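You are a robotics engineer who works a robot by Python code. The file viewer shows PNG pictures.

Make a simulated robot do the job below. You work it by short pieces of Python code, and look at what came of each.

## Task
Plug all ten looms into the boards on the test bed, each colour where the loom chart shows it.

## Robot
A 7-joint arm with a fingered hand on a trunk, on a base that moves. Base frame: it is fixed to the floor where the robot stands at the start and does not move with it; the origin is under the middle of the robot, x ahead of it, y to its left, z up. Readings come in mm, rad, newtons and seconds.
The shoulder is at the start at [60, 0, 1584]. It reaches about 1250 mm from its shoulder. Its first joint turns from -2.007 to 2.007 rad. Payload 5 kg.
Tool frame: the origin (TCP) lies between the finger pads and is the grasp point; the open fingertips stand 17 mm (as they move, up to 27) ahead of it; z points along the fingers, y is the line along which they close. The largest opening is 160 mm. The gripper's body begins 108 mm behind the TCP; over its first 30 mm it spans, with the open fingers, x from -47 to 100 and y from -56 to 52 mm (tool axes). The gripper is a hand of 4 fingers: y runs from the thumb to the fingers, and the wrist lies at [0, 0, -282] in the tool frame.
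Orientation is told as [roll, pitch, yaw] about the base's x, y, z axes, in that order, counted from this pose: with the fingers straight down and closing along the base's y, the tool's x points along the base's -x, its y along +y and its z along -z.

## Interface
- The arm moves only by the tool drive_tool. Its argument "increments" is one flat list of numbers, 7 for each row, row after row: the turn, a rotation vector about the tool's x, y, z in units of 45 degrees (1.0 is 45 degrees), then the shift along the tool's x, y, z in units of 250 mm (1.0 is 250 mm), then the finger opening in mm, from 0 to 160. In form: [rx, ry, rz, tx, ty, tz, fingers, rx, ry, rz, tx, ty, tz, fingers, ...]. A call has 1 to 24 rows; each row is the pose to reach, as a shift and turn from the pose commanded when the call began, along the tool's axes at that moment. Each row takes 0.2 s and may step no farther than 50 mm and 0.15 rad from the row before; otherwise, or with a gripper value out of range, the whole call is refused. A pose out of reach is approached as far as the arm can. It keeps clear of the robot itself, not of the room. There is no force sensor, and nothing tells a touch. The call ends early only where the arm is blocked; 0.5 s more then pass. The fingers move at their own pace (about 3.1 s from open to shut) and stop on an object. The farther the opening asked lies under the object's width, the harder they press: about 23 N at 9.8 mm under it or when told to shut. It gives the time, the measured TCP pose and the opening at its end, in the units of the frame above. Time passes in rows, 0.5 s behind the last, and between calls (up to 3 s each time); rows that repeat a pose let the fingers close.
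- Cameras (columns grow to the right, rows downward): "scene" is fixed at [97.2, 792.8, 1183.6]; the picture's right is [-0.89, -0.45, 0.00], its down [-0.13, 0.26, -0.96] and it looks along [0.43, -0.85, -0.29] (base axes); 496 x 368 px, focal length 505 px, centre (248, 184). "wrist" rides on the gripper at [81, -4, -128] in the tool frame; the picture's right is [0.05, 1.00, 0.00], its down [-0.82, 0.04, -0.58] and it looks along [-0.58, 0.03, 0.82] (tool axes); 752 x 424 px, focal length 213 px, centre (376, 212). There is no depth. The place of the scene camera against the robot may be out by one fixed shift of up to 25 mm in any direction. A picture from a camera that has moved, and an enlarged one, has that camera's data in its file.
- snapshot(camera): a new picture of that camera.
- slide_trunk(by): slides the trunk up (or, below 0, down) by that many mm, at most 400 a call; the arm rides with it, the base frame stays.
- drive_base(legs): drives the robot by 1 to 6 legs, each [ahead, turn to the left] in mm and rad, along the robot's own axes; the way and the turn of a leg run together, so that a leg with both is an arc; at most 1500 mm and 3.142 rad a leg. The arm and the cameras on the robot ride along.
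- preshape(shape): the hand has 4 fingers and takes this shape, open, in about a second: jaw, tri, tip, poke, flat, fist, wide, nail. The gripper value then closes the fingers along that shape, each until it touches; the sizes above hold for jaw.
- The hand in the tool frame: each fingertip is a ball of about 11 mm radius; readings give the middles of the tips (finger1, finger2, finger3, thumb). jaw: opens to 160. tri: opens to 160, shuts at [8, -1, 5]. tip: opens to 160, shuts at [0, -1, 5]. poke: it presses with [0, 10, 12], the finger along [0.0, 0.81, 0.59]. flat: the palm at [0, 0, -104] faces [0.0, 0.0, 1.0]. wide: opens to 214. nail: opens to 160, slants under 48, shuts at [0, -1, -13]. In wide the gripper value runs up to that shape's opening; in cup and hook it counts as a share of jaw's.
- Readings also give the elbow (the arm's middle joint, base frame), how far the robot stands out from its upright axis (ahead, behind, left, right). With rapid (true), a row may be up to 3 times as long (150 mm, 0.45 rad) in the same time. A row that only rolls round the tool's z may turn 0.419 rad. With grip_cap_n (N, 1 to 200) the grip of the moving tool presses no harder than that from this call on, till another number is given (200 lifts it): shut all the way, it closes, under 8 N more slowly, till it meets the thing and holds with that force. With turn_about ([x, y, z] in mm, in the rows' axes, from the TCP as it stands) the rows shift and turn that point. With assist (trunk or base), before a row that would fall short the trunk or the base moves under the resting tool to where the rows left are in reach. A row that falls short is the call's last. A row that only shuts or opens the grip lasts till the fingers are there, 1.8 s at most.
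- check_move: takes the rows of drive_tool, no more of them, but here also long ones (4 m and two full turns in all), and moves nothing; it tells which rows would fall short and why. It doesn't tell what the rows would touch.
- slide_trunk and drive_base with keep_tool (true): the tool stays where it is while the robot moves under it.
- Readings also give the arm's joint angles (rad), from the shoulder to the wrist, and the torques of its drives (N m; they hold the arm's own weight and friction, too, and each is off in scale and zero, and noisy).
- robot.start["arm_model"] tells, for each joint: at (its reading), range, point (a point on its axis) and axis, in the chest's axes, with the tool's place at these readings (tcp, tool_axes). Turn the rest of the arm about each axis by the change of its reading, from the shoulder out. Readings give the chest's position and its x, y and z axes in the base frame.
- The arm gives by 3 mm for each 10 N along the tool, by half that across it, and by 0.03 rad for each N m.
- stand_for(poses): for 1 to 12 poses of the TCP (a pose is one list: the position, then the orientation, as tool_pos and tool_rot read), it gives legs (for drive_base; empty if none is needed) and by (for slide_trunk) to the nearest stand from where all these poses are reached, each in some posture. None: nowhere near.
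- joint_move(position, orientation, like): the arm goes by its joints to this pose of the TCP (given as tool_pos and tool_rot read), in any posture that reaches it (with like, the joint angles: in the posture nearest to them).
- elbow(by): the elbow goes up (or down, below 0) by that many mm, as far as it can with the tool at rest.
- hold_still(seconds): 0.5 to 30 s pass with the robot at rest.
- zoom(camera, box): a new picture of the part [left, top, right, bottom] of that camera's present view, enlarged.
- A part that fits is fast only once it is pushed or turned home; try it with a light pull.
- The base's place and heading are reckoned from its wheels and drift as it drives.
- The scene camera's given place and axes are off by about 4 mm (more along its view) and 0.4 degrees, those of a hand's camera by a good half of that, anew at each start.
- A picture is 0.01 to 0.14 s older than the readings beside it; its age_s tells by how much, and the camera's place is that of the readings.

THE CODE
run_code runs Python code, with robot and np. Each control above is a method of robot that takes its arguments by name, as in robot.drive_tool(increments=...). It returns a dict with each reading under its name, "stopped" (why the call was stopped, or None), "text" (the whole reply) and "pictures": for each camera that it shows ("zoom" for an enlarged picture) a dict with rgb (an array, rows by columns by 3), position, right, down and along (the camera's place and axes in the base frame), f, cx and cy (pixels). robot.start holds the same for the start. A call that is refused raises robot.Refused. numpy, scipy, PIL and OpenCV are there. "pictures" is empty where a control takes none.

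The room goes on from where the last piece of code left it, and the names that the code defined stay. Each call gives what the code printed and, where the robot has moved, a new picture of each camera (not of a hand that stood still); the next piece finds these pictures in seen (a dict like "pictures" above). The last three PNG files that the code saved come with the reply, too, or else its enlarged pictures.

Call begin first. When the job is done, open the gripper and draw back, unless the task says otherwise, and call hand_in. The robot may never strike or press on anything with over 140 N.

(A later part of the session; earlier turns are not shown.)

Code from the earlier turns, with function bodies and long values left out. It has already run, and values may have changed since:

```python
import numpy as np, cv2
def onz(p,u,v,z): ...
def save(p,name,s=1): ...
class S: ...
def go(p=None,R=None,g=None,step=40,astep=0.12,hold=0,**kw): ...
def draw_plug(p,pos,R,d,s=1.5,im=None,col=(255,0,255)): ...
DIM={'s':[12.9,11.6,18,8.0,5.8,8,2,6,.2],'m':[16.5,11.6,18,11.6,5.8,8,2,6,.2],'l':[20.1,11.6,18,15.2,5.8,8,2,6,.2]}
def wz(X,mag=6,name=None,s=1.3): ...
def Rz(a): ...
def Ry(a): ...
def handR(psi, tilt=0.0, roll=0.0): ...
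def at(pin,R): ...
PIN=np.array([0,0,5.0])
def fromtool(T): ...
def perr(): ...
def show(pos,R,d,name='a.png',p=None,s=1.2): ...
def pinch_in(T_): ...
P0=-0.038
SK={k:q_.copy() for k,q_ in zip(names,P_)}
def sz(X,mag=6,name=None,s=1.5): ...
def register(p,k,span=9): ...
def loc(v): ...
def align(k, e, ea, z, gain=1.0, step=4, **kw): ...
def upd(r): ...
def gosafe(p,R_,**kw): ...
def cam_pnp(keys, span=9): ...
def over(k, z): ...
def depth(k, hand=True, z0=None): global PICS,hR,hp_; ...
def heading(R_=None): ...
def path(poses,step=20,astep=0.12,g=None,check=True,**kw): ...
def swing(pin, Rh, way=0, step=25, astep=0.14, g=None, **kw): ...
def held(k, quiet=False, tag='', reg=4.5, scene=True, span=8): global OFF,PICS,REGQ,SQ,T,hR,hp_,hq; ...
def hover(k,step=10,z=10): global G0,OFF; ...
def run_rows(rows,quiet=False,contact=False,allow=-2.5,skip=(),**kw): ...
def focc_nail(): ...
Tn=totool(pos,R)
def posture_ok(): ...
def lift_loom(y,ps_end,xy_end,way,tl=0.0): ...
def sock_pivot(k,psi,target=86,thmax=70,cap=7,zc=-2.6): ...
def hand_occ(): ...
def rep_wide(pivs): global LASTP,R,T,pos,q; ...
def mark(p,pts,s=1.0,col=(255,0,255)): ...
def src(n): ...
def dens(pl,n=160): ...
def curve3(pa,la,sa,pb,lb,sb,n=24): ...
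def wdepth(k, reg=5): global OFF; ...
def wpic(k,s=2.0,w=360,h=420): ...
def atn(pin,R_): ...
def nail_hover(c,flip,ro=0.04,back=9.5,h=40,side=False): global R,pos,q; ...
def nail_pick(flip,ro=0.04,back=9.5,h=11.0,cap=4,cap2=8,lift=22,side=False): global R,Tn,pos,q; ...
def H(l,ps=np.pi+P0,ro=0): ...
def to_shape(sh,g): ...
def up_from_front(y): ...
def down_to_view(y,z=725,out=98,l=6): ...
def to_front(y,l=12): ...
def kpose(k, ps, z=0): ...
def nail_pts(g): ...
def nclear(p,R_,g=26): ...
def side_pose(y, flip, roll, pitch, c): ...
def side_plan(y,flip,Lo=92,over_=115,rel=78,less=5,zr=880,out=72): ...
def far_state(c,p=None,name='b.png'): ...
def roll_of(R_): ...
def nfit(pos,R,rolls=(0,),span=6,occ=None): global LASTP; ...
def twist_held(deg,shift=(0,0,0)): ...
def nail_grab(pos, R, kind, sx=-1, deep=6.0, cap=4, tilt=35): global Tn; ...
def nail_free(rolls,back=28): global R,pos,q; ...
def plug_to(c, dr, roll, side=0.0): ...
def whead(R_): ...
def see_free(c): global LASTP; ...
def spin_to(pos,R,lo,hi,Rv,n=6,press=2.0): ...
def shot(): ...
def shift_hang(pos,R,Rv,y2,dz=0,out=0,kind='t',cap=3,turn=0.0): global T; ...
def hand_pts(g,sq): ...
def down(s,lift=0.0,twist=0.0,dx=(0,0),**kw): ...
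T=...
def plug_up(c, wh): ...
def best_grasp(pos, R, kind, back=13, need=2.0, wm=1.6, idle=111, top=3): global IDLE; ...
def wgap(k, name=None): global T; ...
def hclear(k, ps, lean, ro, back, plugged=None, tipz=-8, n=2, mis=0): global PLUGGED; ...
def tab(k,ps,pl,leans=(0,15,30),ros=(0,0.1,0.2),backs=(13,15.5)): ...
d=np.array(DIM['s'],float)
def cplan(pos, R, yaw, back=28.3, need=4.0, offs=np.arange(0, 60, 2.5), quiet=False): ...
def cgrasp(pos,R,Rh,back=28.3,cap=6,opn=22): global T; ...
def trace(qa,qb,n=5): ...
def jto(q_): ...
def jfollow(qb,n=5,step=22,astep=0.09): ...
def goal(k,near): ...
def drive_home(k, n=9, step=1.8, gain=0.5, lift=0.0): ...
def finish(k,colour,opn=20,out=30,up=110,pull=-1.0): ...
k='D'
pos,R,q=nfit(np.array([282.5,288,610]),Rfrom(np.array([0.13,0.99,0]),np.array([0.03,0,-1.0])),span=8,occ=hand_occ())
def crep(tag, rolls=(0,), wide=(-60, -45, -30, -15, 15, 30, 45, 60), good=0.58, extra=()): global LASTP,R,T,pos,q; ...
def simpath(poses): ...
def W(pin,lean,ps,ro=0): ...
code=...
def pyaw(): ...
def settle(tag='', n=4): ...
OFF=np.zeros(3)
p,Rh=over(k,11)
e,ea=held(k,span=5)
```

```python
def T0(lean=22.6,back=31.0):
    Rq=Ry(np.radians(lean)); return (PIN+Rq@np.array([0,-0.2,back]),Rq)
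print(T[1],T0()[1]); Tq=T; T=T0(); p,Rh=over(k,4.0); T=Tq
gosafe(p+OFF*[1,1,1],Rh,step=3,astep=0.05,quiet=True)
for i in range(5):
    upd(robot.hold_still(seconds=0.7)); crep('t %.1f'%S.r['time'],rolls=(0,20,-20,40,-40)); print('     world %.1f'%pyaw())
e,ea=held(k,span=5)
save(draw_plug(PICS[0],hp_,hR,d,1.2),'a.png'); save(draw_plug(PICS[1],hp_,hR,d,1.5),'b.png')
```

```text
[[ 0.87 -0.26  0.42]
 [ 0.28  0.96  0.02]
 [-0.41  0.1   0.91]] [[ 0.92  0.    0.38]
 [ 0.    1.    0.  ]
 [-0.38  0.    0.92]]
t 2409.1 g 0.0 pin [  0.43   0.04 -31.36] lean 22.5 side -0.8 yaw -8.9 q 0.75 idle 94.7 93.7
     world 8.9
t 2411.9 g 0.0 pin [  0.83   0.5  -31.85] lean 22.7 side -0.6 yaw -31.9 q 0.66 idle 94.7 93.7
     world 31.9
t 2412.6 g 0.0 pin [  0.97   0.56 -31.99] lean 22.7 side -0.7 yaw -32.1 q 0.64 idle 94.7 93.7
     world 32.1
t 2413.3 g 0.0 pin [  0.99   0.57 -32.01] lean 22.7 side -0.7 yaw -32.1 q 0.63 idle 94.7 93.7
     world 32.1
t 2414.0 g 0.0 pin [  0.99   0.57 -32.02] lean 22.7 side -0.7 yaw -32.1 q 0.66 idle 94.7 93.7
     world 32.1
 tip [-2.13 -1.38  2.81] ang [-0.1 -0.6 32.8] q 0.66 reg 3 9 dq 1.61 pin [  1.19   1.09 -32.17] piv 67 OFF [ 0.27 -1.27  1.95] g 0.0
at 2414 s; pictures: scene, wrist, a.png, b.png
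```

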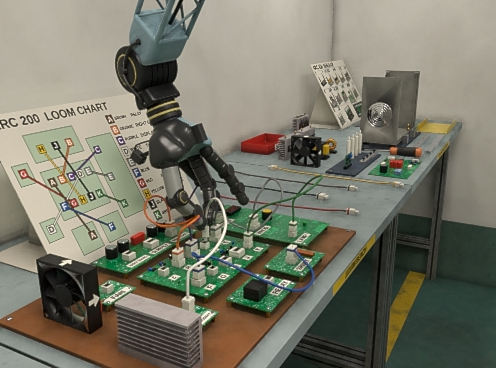

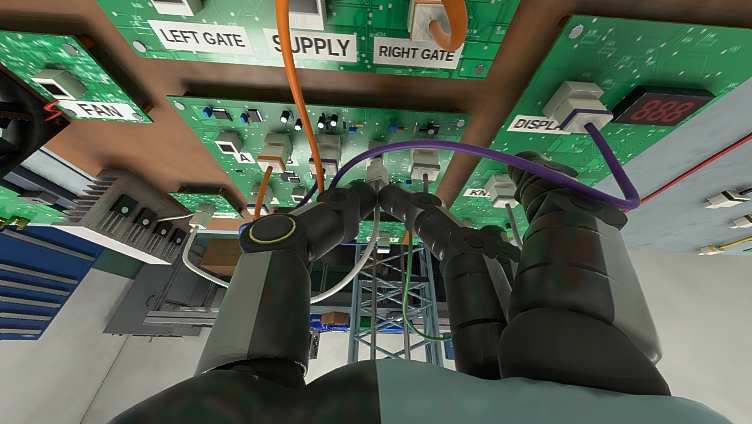

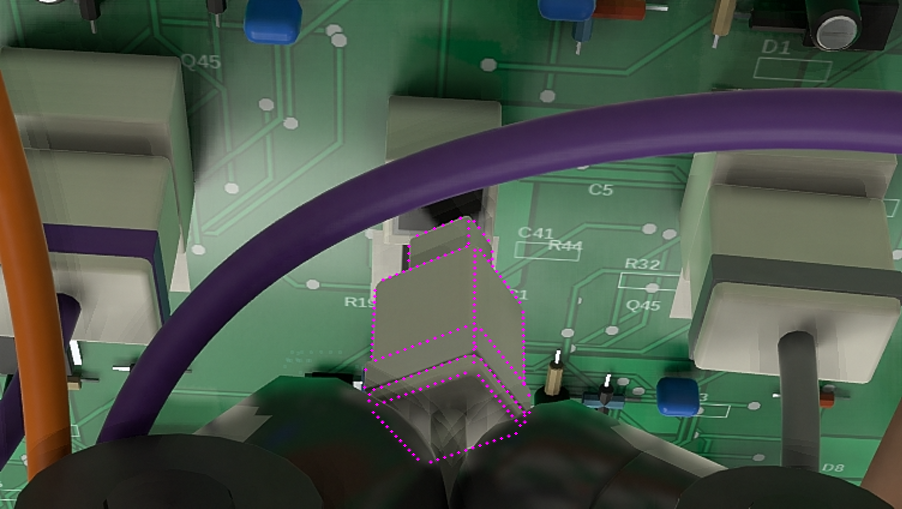

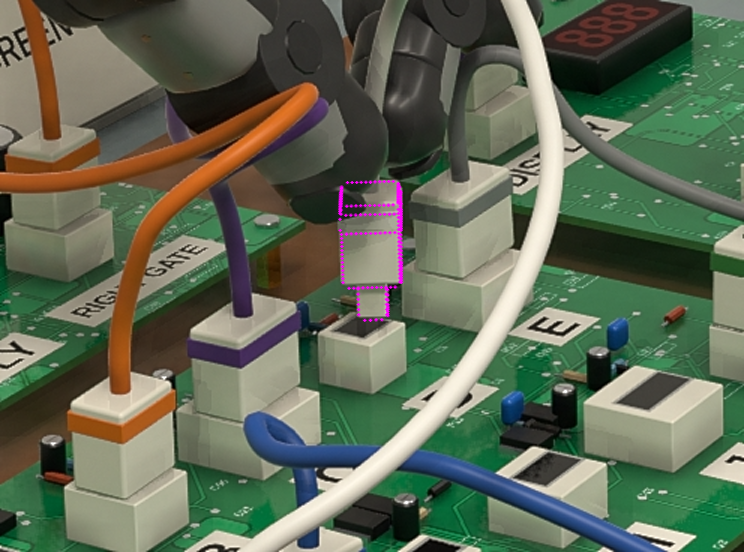

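```python
Q,t,s=cam_pnp(['D','A','B','E','SUPPLY','RGATE']); sh=Q@S.cp+t-S.cp; print('pnp shift',sh,s.x[3:]*1000,np.abs(s.fun[:-6]).max(),'perr',perr()[0],'OFF',OFF)
p=wz(SK[k],4.5); print(register(p,k,9)[1:])
save(draw_plug(PICS[0],hp_,hR,d,1.2),'a.png')
```

```text
D [-1.23 -1.29] 0.26
   A [-0.87 -0.58] 0.45
   B [-1.05 -0.62] 0.32
   E [-1.39 -1.69] 0.32
   SUPPLY [-0.58 -1.09] 0.72
   RGATE [-0.61 -1.45] 0.8
pnp shift [ 0.4   1.29 -0.85] [-0.01 -0.05  0.25] 0.033789213144549045 perr [ 0.39  0.14 -0.63] OFF [ 0.27 -1.27  1.95]
(array([-1.23, -1.29,  0.  ]), 0.26077333092689514)
at 2414 s; pictures: a.png
```

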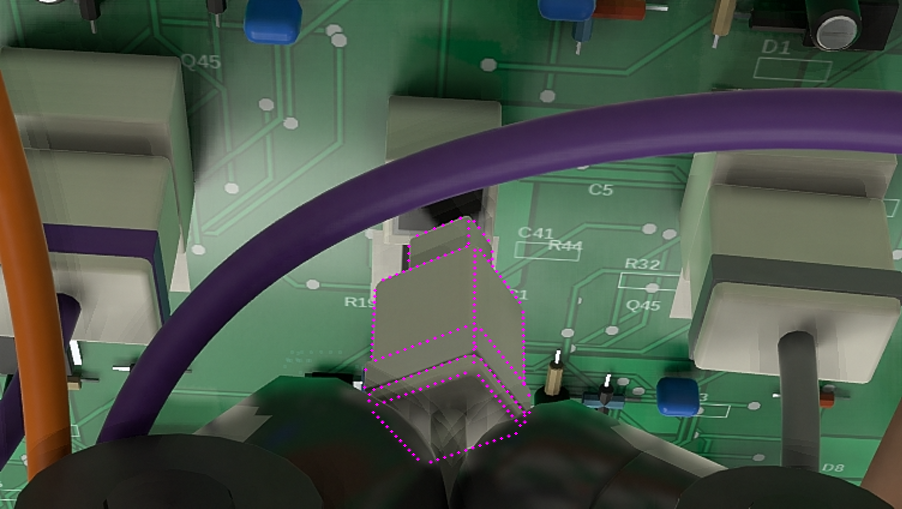

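```python
OFF=np.array([-0.05,-1.28,1.4])
go(S.cp+loc([1.8,1.37,-2.0]),step=1.5,quiet=True)
crep('at',rolls=(0,20,-20,40,-40)); e,ea=held(k,span=4,reg=3); print(perr()[0])
save(draw_plug(PICS[0],hp_,hR,d,1.2),'a.png'); save(draw_plug(PICS[1],hp_,hR,d,1.5),'b.png')
```

```text
at g 0.0 pin [  1.6    1.11 -32.48] lean 23.2 side -0.8 yaw -29.1 q 0.67 idle 94.7 93.7
 tip [-0.34  0.   -0.05] ang [ 0.6 -0.8 29.2] q 0.64 reg 9 11 dq 1.61 pin [  1.75   1.18 -32.6 ] piv 67 OFF [-0.19 -0.86  2.39] g 0.0
[ 1.77  0.61 -2.42]
at 2415 s; pictures: scene, wrist, a.png, b.png
```

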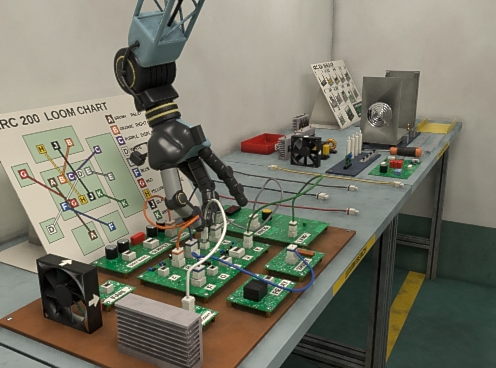

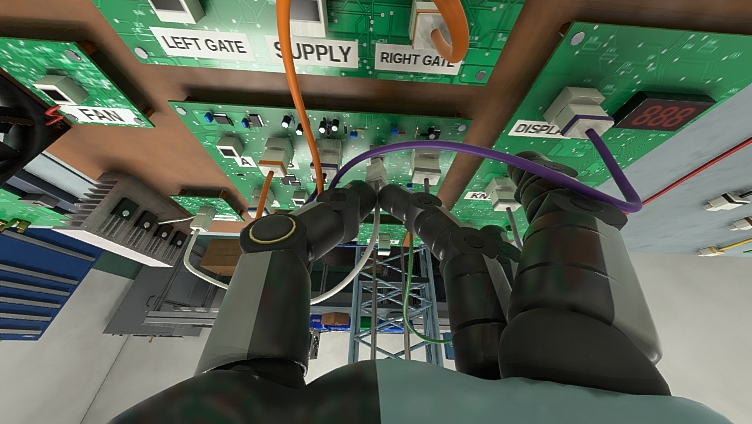

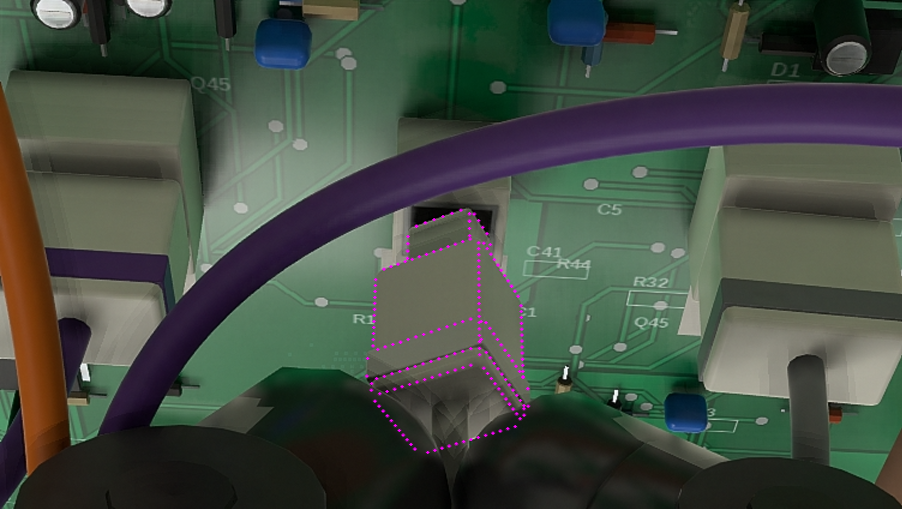

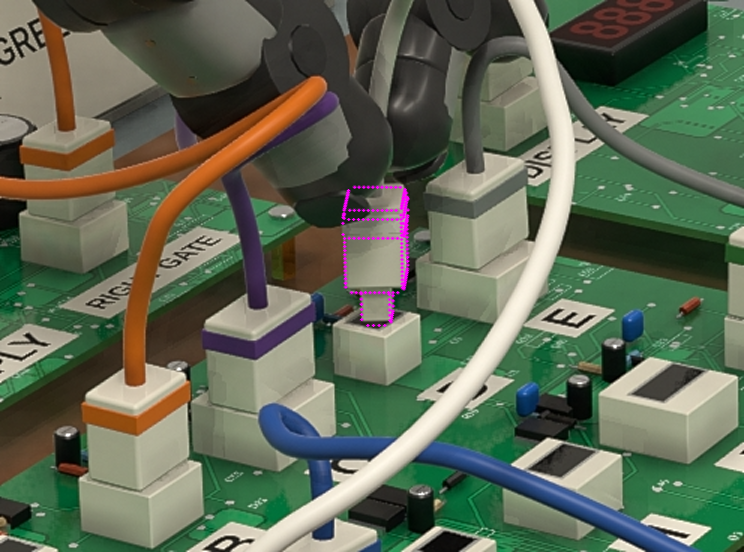

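```python
G0=perr()[0]; ok=False
for i in range(10):
    w=pyaw(); sgn=np.sign(fromtool(T)[1][2,2])
    crep('try %d'%i,rolls=(0,w),wide=(w+18,w-18,w-32,w+32)); print('     world %.1f'%pyaw(),S.r['time'])
    if abs(pyaw())<9 and q>0.55: ok=True; break
    p0=S.cp.copy(); run_rows([(p0+[0,0,2],S.cR,0),(p0+[0,0,2],S.cR,0),(p0,S.cR,0),(p0,S.cR,0)],quiet=True)
if ok:
    down(2.4); crep('in',rolls=(0,)); print('     world %.1f'%pyaw(),perr()[0]-G0); print(depth(k))
show(pos,R,d); pb=sz(SK[k]+[0,0,10],6,'b.png',1.5)
```

```text
try 0 g 0.0 pin [  1.81   1.23 -32.67] lean 23.3 side -0.7 yaw -29.1 q 0.68 idle 94.7 93.7
     world 29.2 2414.9
try 1 g 0.0 pin [  1.79   1.26 -32.58] lean 23.7 side 0.9 yaw -25.7 q 0.65 idle 94.7 93.7
     world 25.7 2415.7
try 2 g 0.0 pin [  1.64   1.21 -32.48] lean 23.2 side 1.0 yaw -26.1 q 0.63 idle 94.7 93.7
     world 26.1 2416.6
try 3 g 0.0 pin [  1.53   1.27 -32.48] lean 23.3 side 0.0 yaw -31.9 q 0.62 idle 94.7 93.7
     world 31.9 2417.6
try 4 g 0.0 pin [  1.68   1.25 -32.59] lean 23.3 side -0.0 yaw -30.0 q 0.67 idle 94.7 93.7
     world 30.0 2418.9
try 5 g 0.0 pin [  1.45   1.24 -32.42] lean 23.3 side 0.1 yaw -32.0 q 0.66 idle 94.7 93.7
     world 32.0 2420.1
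try 6 g 0.0 pin [  1.5    1.28 -32.47] lean 23.4 side 0.1 yaw -32.1 q 0.64 idle 94.7 93.7
     world 32.1 2420.9
try 7 g 0.0 pin [  1.45   1.23 -32.41] lean 23.3 side 0.1 yaw -31.7 q 0.64 idle 94.7 93.7
     world 31.7 2421.9
try 8 g 0.0 pin [  1.62   1.27 -32.55] lean 23.4 side 0.1 yaw -30.3 q 0.67 idle 94.7 93.7
     world 30.3 2422.8
try 9 g 0.0 pin [  1.22   0.44 -31.96] lean 23.7 side 0.9 yaw -17.8 q 0.68 idle 94.7 93.7
     world 17.7 2423.9
at 2425 s; pictures: scene, wrist, a.png, b.png
```

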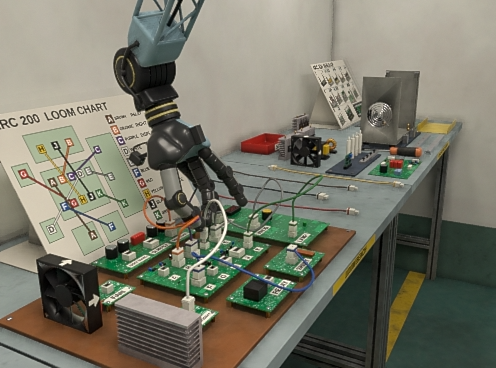

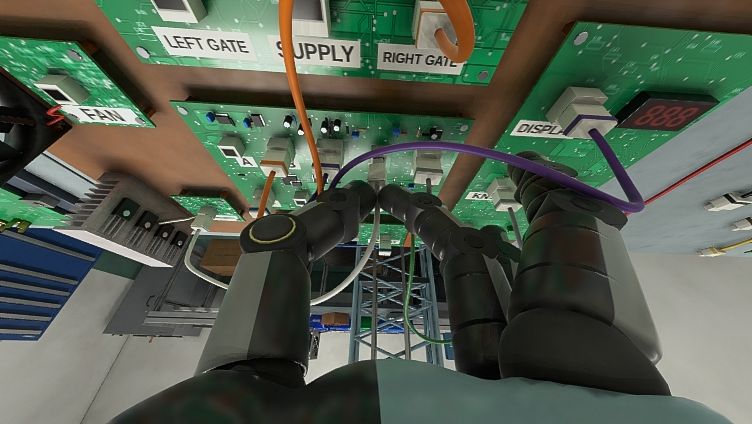

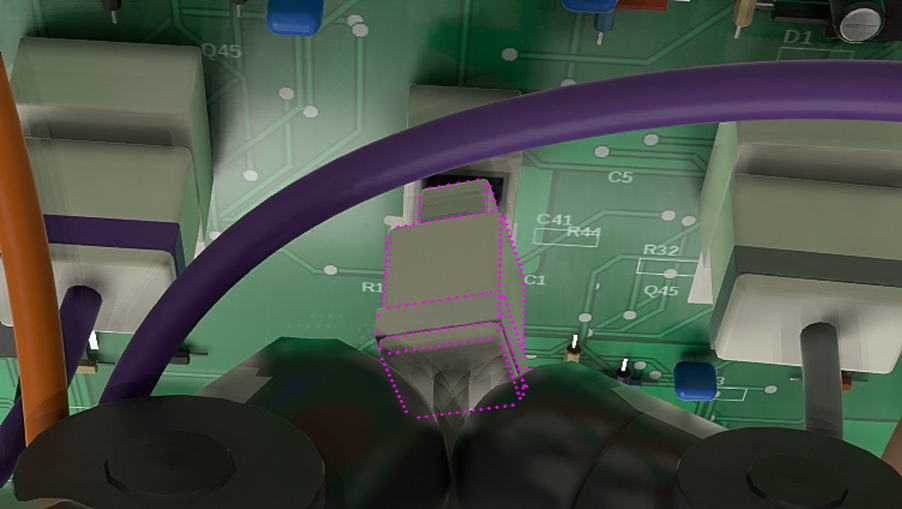

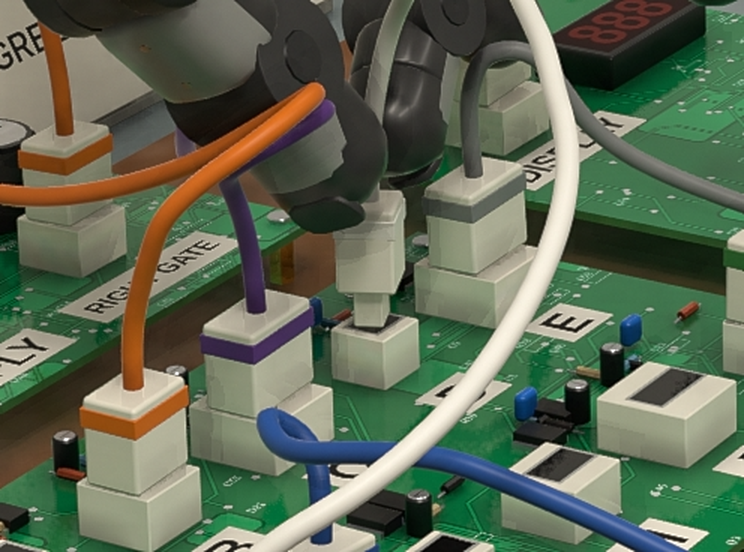

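```python
ok=False
for i in range(10):
    w=pyaw()
    crep('try %d'%i,rolls=(0,w),wide=(w+18,w-18,w-32,w+32)); print('     world %.1f'%pyaw(),'hand %.1f'%np.degrees(heading()-P0))
    if abs(pyaw())<9 and q>0.55: ok=True; break
    Q=Rz(-np.sign(pyaw())*0.055); tip=pos+8*R[:,2]; go(tip+Q@(S.cp-tip),Q@S.cR,quiet=True,hold=1)
if ok:
    down(2.4); crep('in',rolls=(0,)); print('     world %.1f'%pyaw(),perr()[0]-G0); print(depth(k))
show(pos,R,d); pb=sz(SK[k]+[0,0,10],6,'b.png',1.5)
```

```text
try 0 g 0.0 pin [  0.6    0.29 -31.4 ] lean 23.2 side 1.2 yaw -12.1 q 0.66 idle 94.7 93.7
     world 12.1 hand -0.0
try 1 g 0.0 pin [  1.01   0.27 -31.88] lean 23.0 side -0.5 yaw -17.4 q 0.68 idle 94.7 93.7
     world 14.3 hand -3.2
try 2 g 0.0 pin [  1.16   0.54 -32.09] lean 23.1 side -0.2 yaw -25.5 q 0.65 idle 94.7 93.7
     world 19.2 hand -6.3
try 3 g 0.0 pin [  2.14   1.21 -32.97] lean 22.8 side 2.9 yaw -17.8 q 0.69 idle 94.7 93.7
     world 8.4 hand -9.5
in g 0.0 pin [  1.08   0.5  -31.78] lean 22.5 side 1.3 yaw -16.9 q 0.68 idle 94.7 93.7
     world 7.5 [-1.76  0.14  1.79]
(np.float64(-0.5), np.float64(1.51))
at 2428 s; pictures: scene, wrist, a.png, b.png
```

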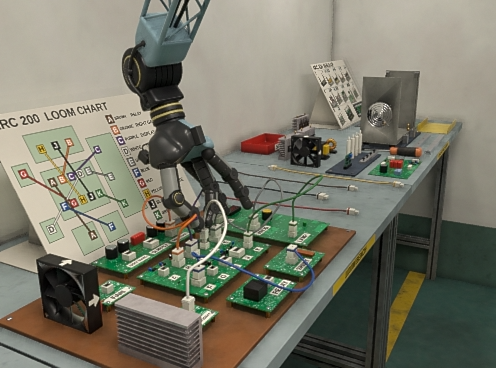

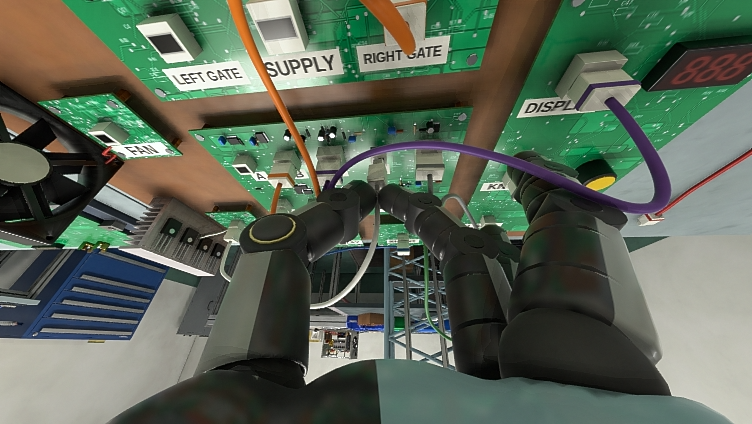

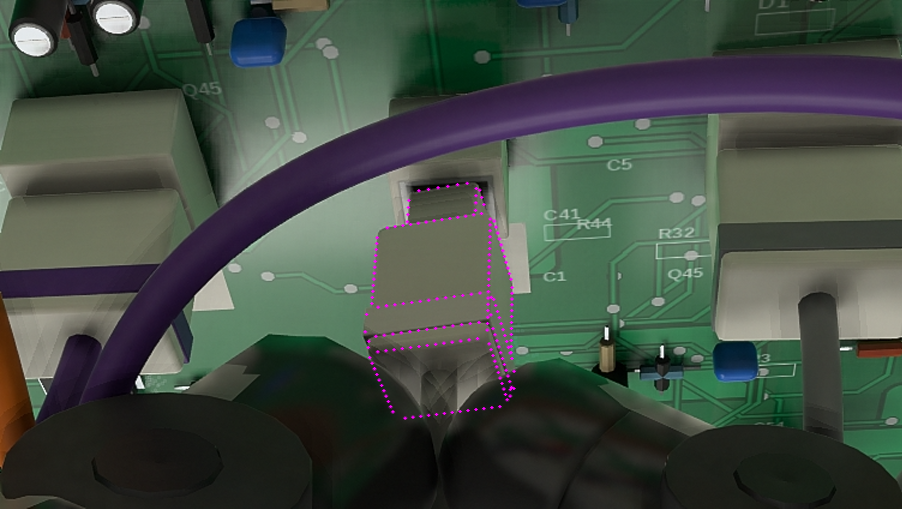

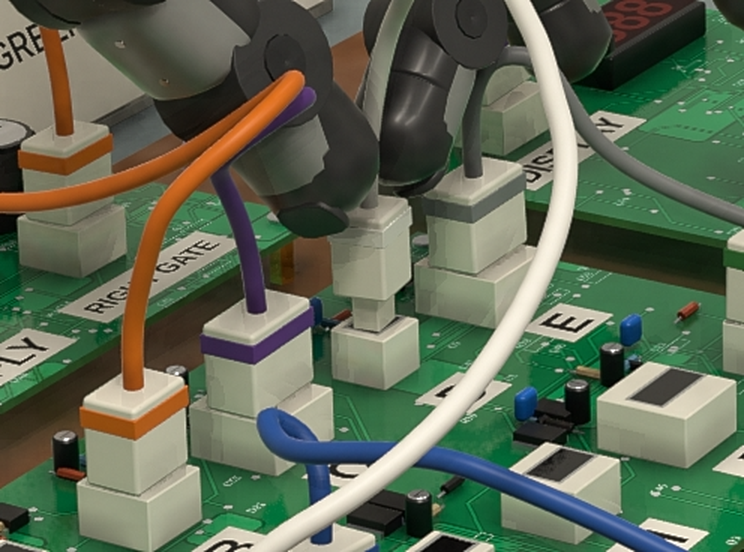

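```python
code='''
def sgap(k,name=None):
    # like wgap, with the depth from the scene camera
    global WEA,WQ
    import io,contextlib
    with contextlib.redirect_stdout(io.StringIO()): zw=wgap(k,name)
    z,c=depth(k); WQ=(WQ[0],1.0); print('  tip %.1f'%z,'c',c,'(wrist %.1f)'%zw,'q %.2f'%WQ[0],'ang',np.degrees(WEA).round(1),'pin',pinch_in(T),'give',perr()[0]-G0); return z
'''
open('/workdir/runs/start0/h28.py','a').write(code); exec(code,globals())
G0=np.array([0.5,0.6,-1.7])
down(1.2,twist=-0.08); z=sgap(k)
down(1.2); z=sgap(k,'a.png'); pb=sz(SK[k]+[0,0,10],6,'b.png',1.5)
```

```text
tip -1.5 c 1.49 (wrist -0.9) q 0.60 ang [-1.4  1.7  7.5] pin [  1.08   0.5  -31.78] give [-0.63  1.29  0.27]
  tip -1.5 c 1.42 (wrist -0.9) q 0.60 ang [-2.5  2.8  7.6] pin [  1.17   1.36 -31.93] give [-0.13  1.39  1.07]
at 2430 s; pictures: scene, wrist, a.png, b.png
```

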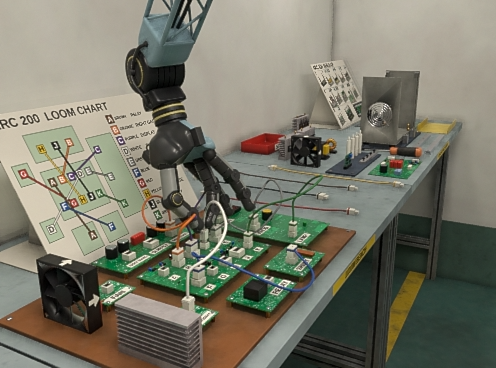

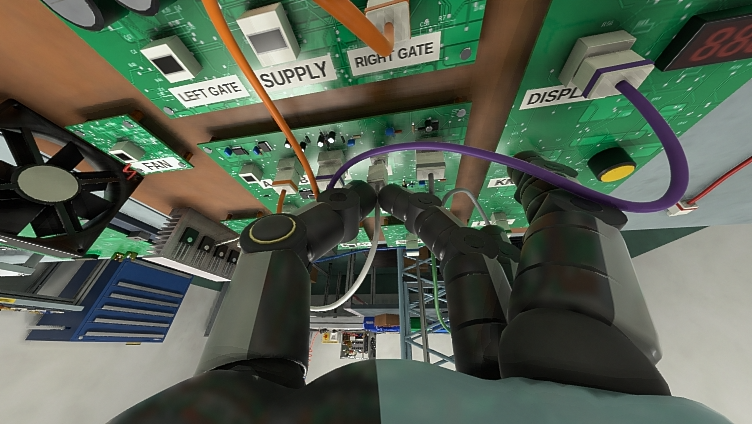

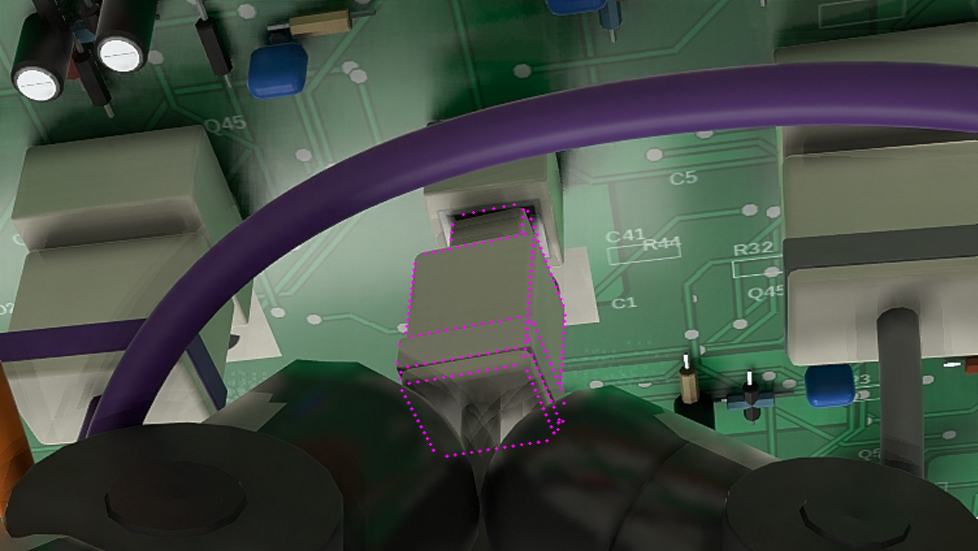

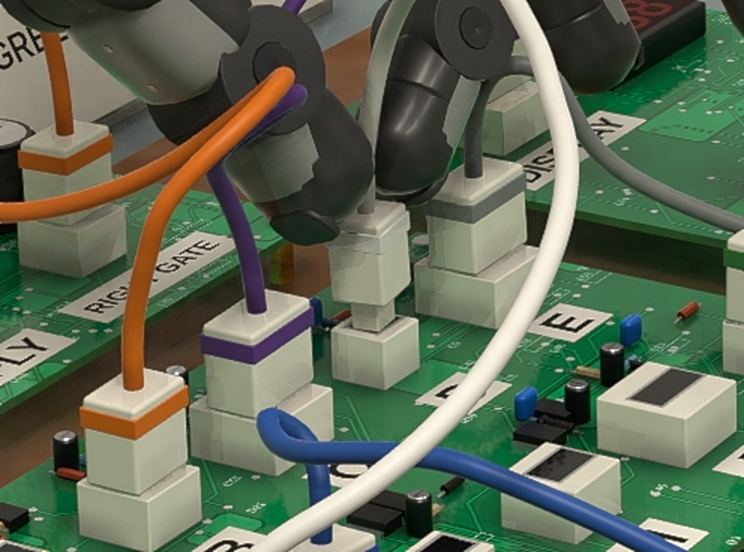

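```python
for i in range(3):
    dx=np.clip(np.array([-WEA[1],WEA[0]])*38*0.7,-1.3,1.3)
    down(1.2,dx=dx,twist=-0.06 if WEA[2]>0.06 else 0); z=sgap(k,'a.png')
    if np.abs(WEA[:2]).max()>0.13: break
pb=sz(SK[k]+[0,0,10],6,'b.png',1.5)
```

```text
tip -2.0 c 1.41 (wrist -1.7) q 0.63 ang [ 2.  -1.7  2.8] pin [  1.47   0.14 -31.41] give [ 0.2  -1.48  0.77]
  tip -2.5 c 1.5 (wrist -2.5) q 0.62 ang [ 0.9 -0.1  2. ] pin [  1.33   0.34 -31.38] give [-0.88 -0.97  1.37]
  tip -2.5 c 1.58 (wrist -3.1) q 0.61 ang [0.8 1.5 1.9] pin [  1.18  -0.14 -30.92] give [ 0.26 -0.3   2.27]
at 2433 s; pictures: scene, wrist, a.png, b.png
```

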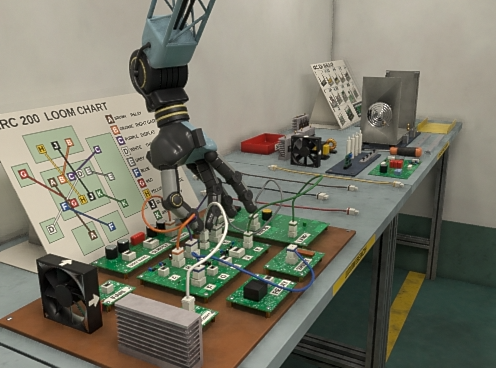

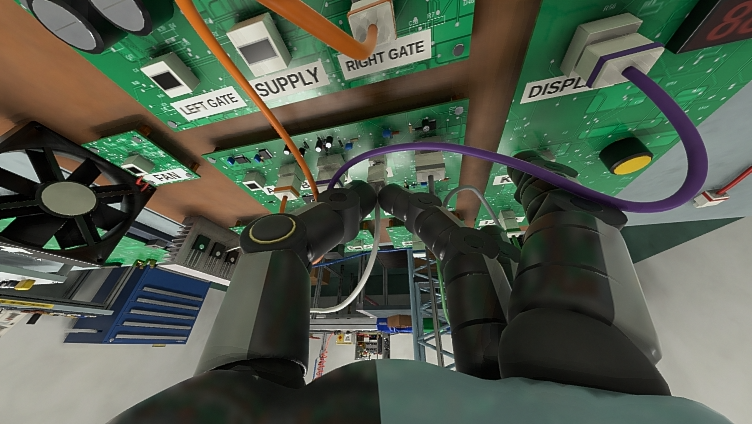

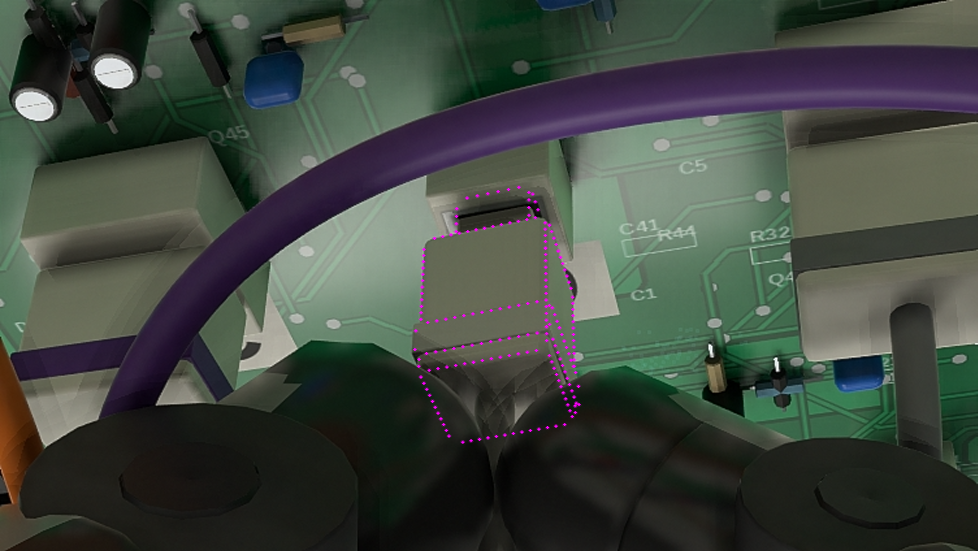

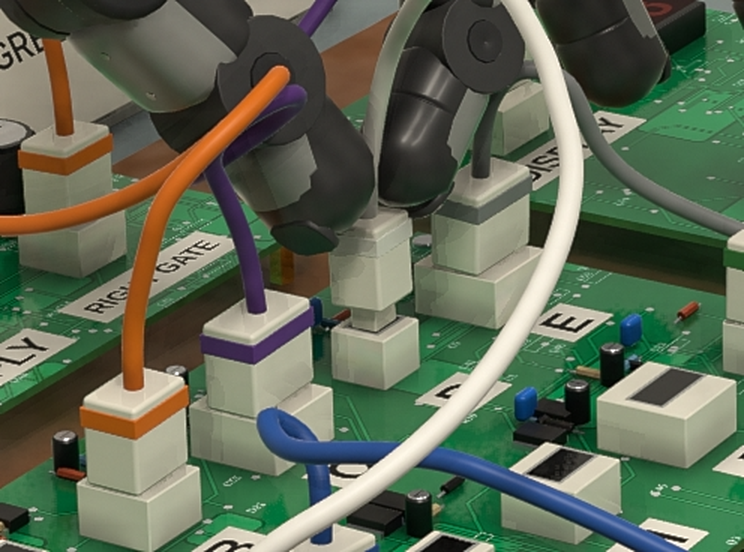

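```python
zs=[]
for i in range(8):
    dx=np.clip(np.array([-WEA[1],WEA[0]])*38*0.4,-0.8,0.8)*(WQ[0]>0.45)
    down(1.6,dx=dx); z=sgap(k,'a.png'); zs.append(z)
    if np.abs(WEA[:2]).max()>0.13: print('leans'); break
    if len(zs)>1 and zs[-2]<-7.6 and zs[-1]>zs[-2]-0.3: break
pb=sz(SK[k]+[0,0,10],6,'b.png',1.5)
```

```text
tip -3.0 c 1.62 (wrist -3.5) q 0.64 ang [-1.3  1.8  0.8] pin [  0.89   0.27 -30.75] give [0.78 1.26 4.07]
  tip -3.8 c 1.62 (wrist -4.1) q 0.67 ang [-1.2  1.1  0.2] pin [  1.03   0.57 -30.73] give [-0.33  2.31  4.26]
  tip -5.8 c 1.74 (wrist -5.9) q 0.61 ang [-0.8  0.5 -0.4] pin [  0.97   0.48 -30.75] give [-0.13  0.53  4.27]
  tip -6.8 c 1.84 (wrist -6.6) q 0.60 ang [ 0.3 -0.8 -1. ] pin [  1.17   0.18 -30.45] give [-0.29  0.04  4.46]
  tip -7.8 c 1.76 (wrist -8.1) q 0.64 ang [-0.3 -0.2 -2.1] pin [  1.18   0.21 -30.39] give [0.82 0.94 4.47]
  tip -7.8 c 2.09 (wrist -8.1) q 0.59 ang [-0.2 -0.1 -2. ] pin [  1.18   0.21 -30.39] give [0.86 1.01 5.97]
at 2437 s; pictures: scene, wrist, a.png, b.png
```

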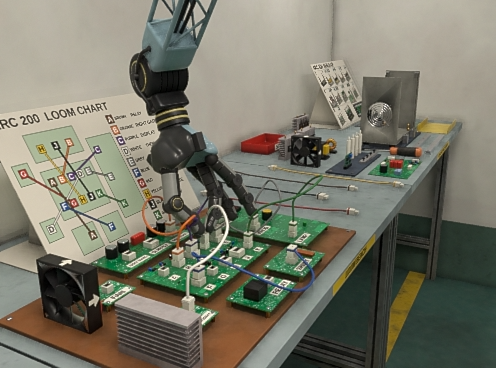

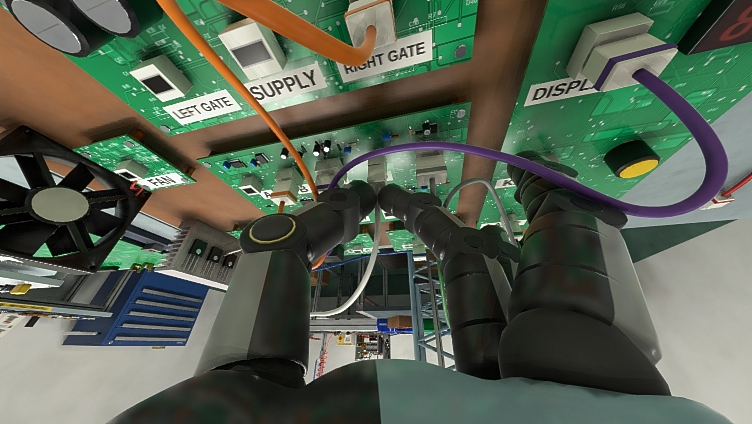

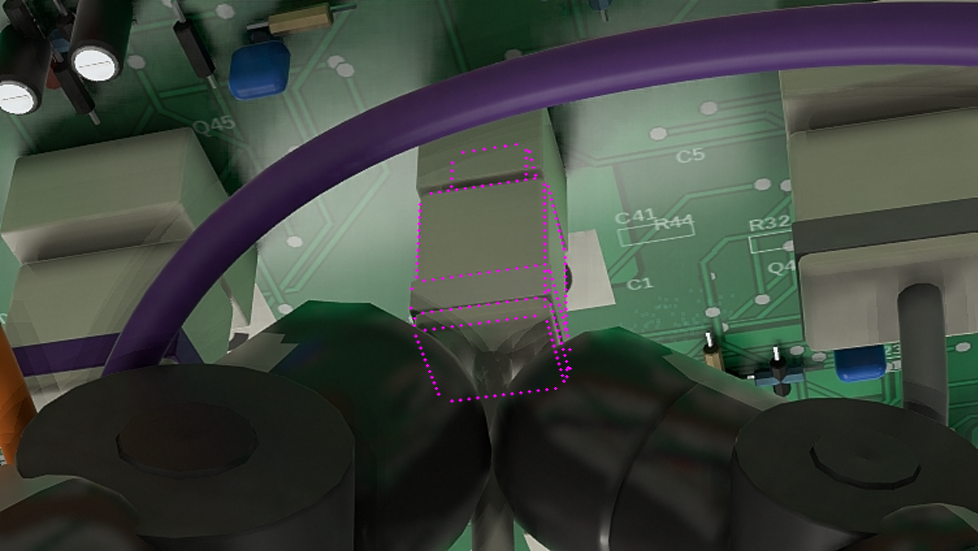

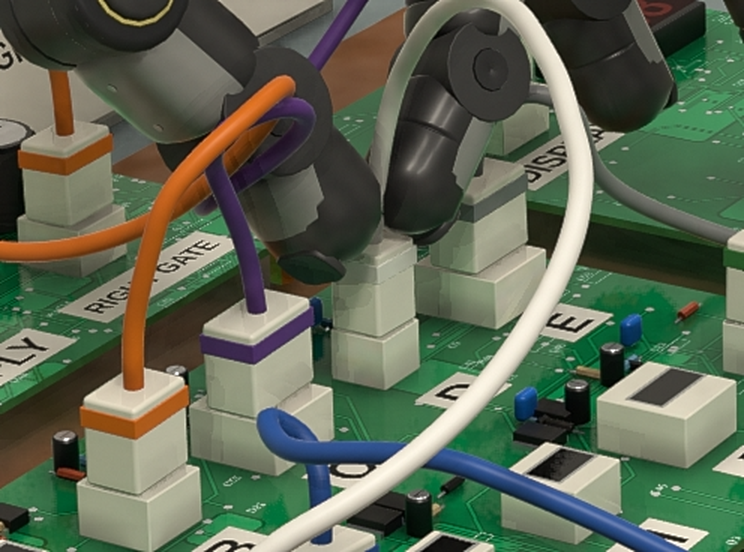

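```python
finish(k,'white',opn=14,out=12,up=140); pb=sz([520,140,860],2.6,'b.png',2.2); pa=wz([510,140,830],1.8,'c.png',1.6)
```

```text
tip -9.6 cc 0.26 q 0.54 ang [ 0.4 -2.8 -2.4] pin [  1.18   0.21 -30.39] give [1.06 0.81 7.37] g 0.0
  tip -7.8 cc 0.26 q 0.56 ang [-0.6 -0.1 -2.2] pin [  1.18   0.21 -30.39] give [0.65 0.61 0.3 ] g 0.0
  tip -7.9 cc 0.27 q 0.51 ang [-0.7 -0.6 -2.7] pin [  1.18   0.21 -30.39] give [ 0.25  0.62 -0.5 ] g 0.0
  tip -7.5 cc 0.27 q 0.56 ang [-0.5  0.1 -2.3] pin [  1.18   0.21 -30.39] give [ 0.45  0.62 -1.6 ] g 0.0
  tip -8.0 cc 0.27 q 0.57 ang [ 0.7 -0.6 -2.6] pin [  1.18   0.21 -30.39] give [-0.16 -0.48  3.2 ] g 0.0
  tip -7.9 cc 0.27 q 0.56 ang [ 0.7 -0.  -2.2] pin [  1.18   0.21 -30.39] give [-0.45  0.72  4.89] g 0.0
home? D (np.float64(-9.0), np.float64(1.67))
at 2449 s; pictures: scene, wrist, a.png, b.png, c.png
```

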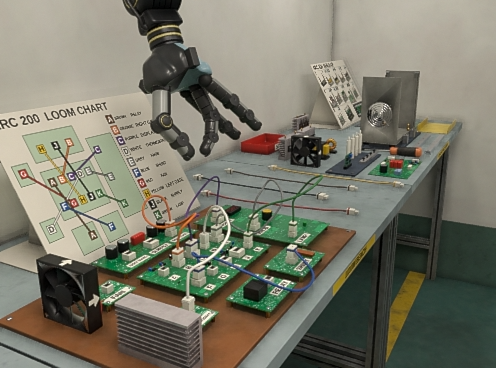

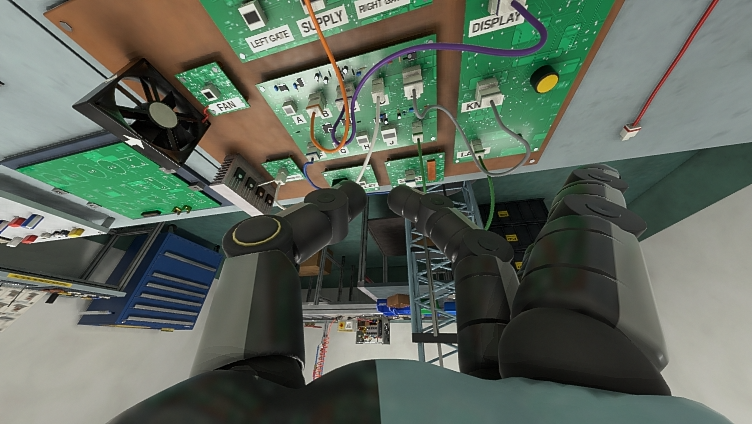

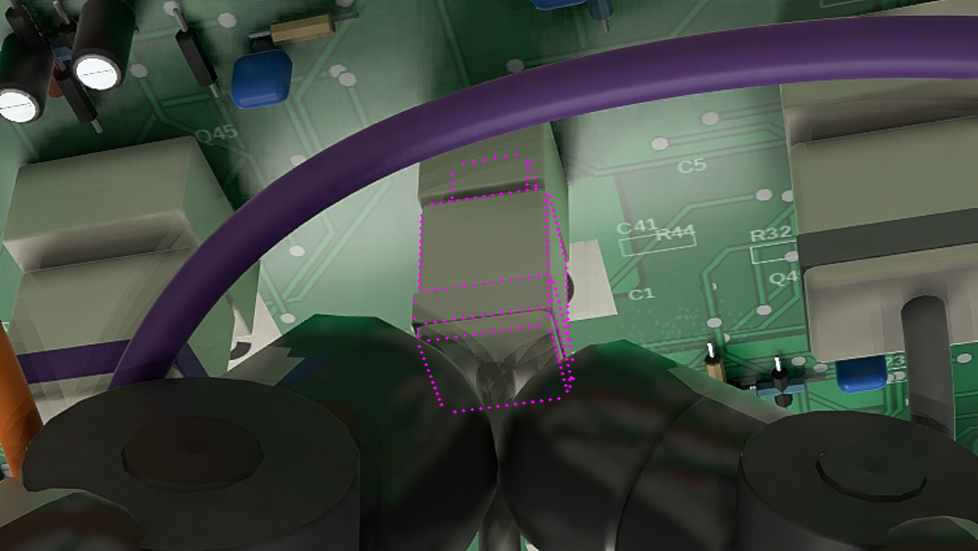

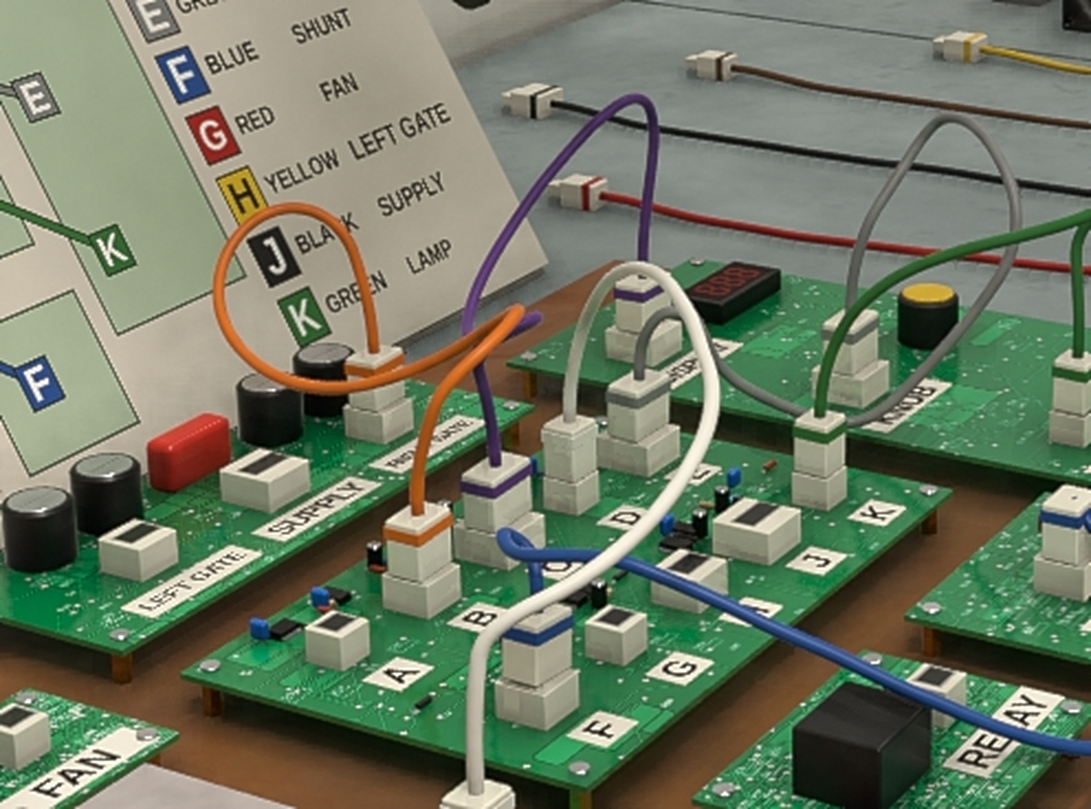

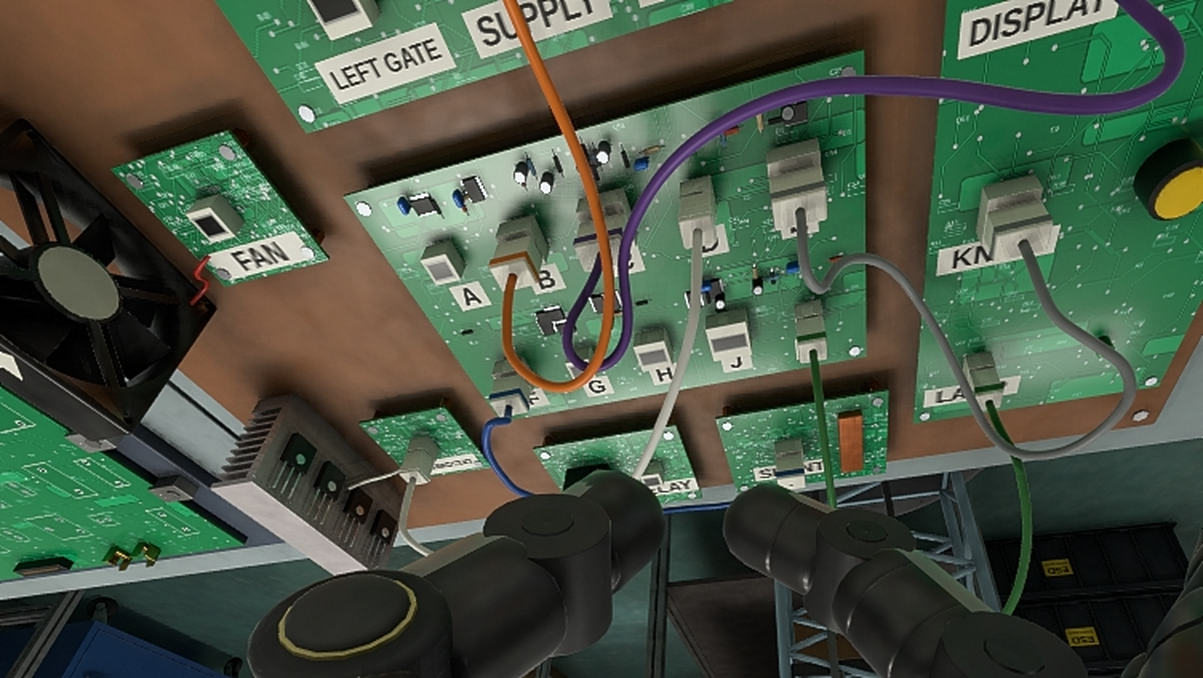

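```python
go(at([500,40,1070],handR(np.radians(-30))),handR(np.radians(-30)),step=25,quiet=True)
swing([420,-300,1060],handR(np.pi+P0),way=-1,step=30); print(S.r['joint angles'])
d=np.array(DIM['m'],float); k='H'
to_shape('nail',d[0]+10)
Rq=handR(np.pi+P0); gosafe(atn([345,-510,900],Rq),Rq,step=25,quiet=True,hold=2,allow=-30); print(S.r['joint angles'])
pa=wz([420,-500,785],1.6,'a.png',1.8)
```

```text
[-0.319, 1.14, -1.126, 1.929, -1.874, -1.038, 0.152]
[0.152, 1.426, -0.965, 1.634, -1.709, -0.969, -0.122]
at 2464 s; pictures: scene, wrist, a.png
```

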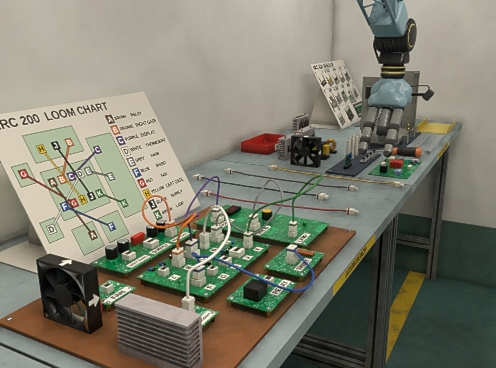

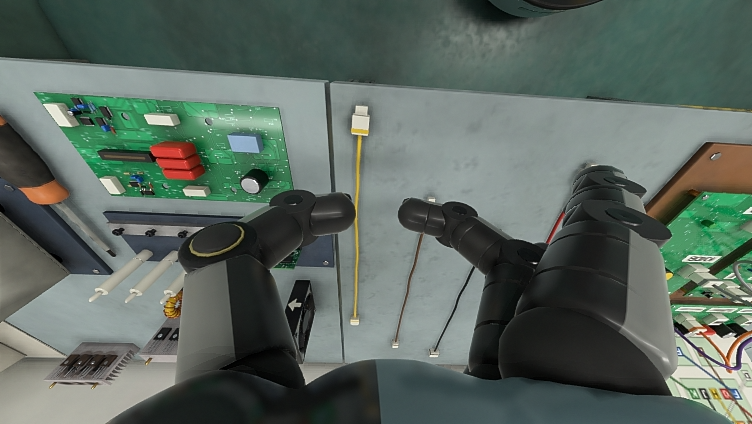

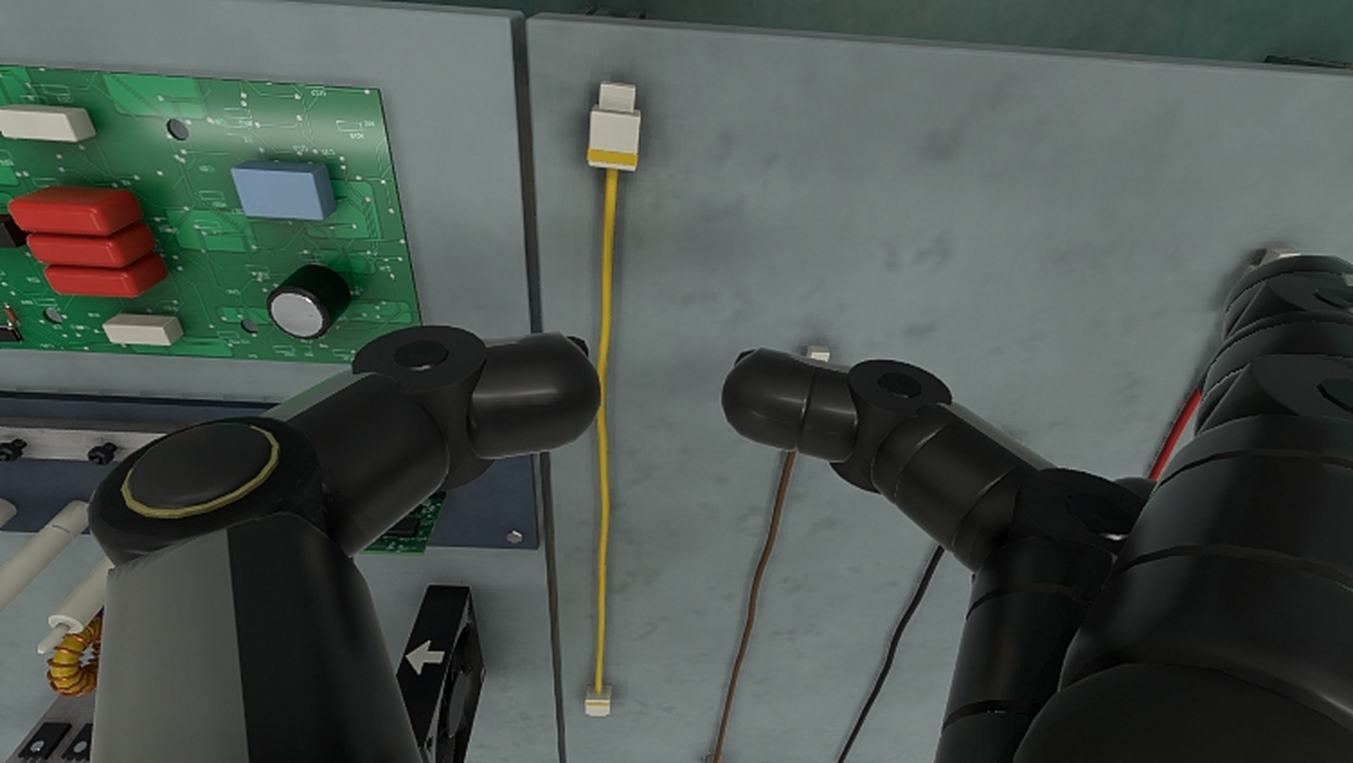

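```python
c=onz(pa,615/1.8,135/1.8,790); print(c)
nail_hover([c[0]-4,c[1]],False,ro=0.05)
assert q>0.55
nail_pick(False,ro=0.05,h=12)
show(pos,R,d); print(Tn[1])
```

```text
[ 314.27 -524.91  790.  ]
flat [ 307.34 -523.15  787.71] heading 174.2 q 0.90
  over [ 305.99 -524.07  788.34] 174.1 q 0.96
  over [ 306.03 -524.72  787.93] 174.0 q 0.97
  down give [-0.81  0.37  0.87]
  shut 12.6 [[30.0, 109.5, -3.0], [0.4, 15.4, -12.1], [-30.6, 108.8, -2.8], [-0.5, -21.2, -14.0]] [-0.71  0.77  0.97]
lifted g 11.2 pin [ 5.2   0.24 -9.52] piv -0 q 0.89
[[-0.01  0.    1.  ]
 [ 0.01  1.   -0.  ]
 [-1.    0.01 -0.01]]
at 2473 s; pictures: scene, wrist, a.png
```

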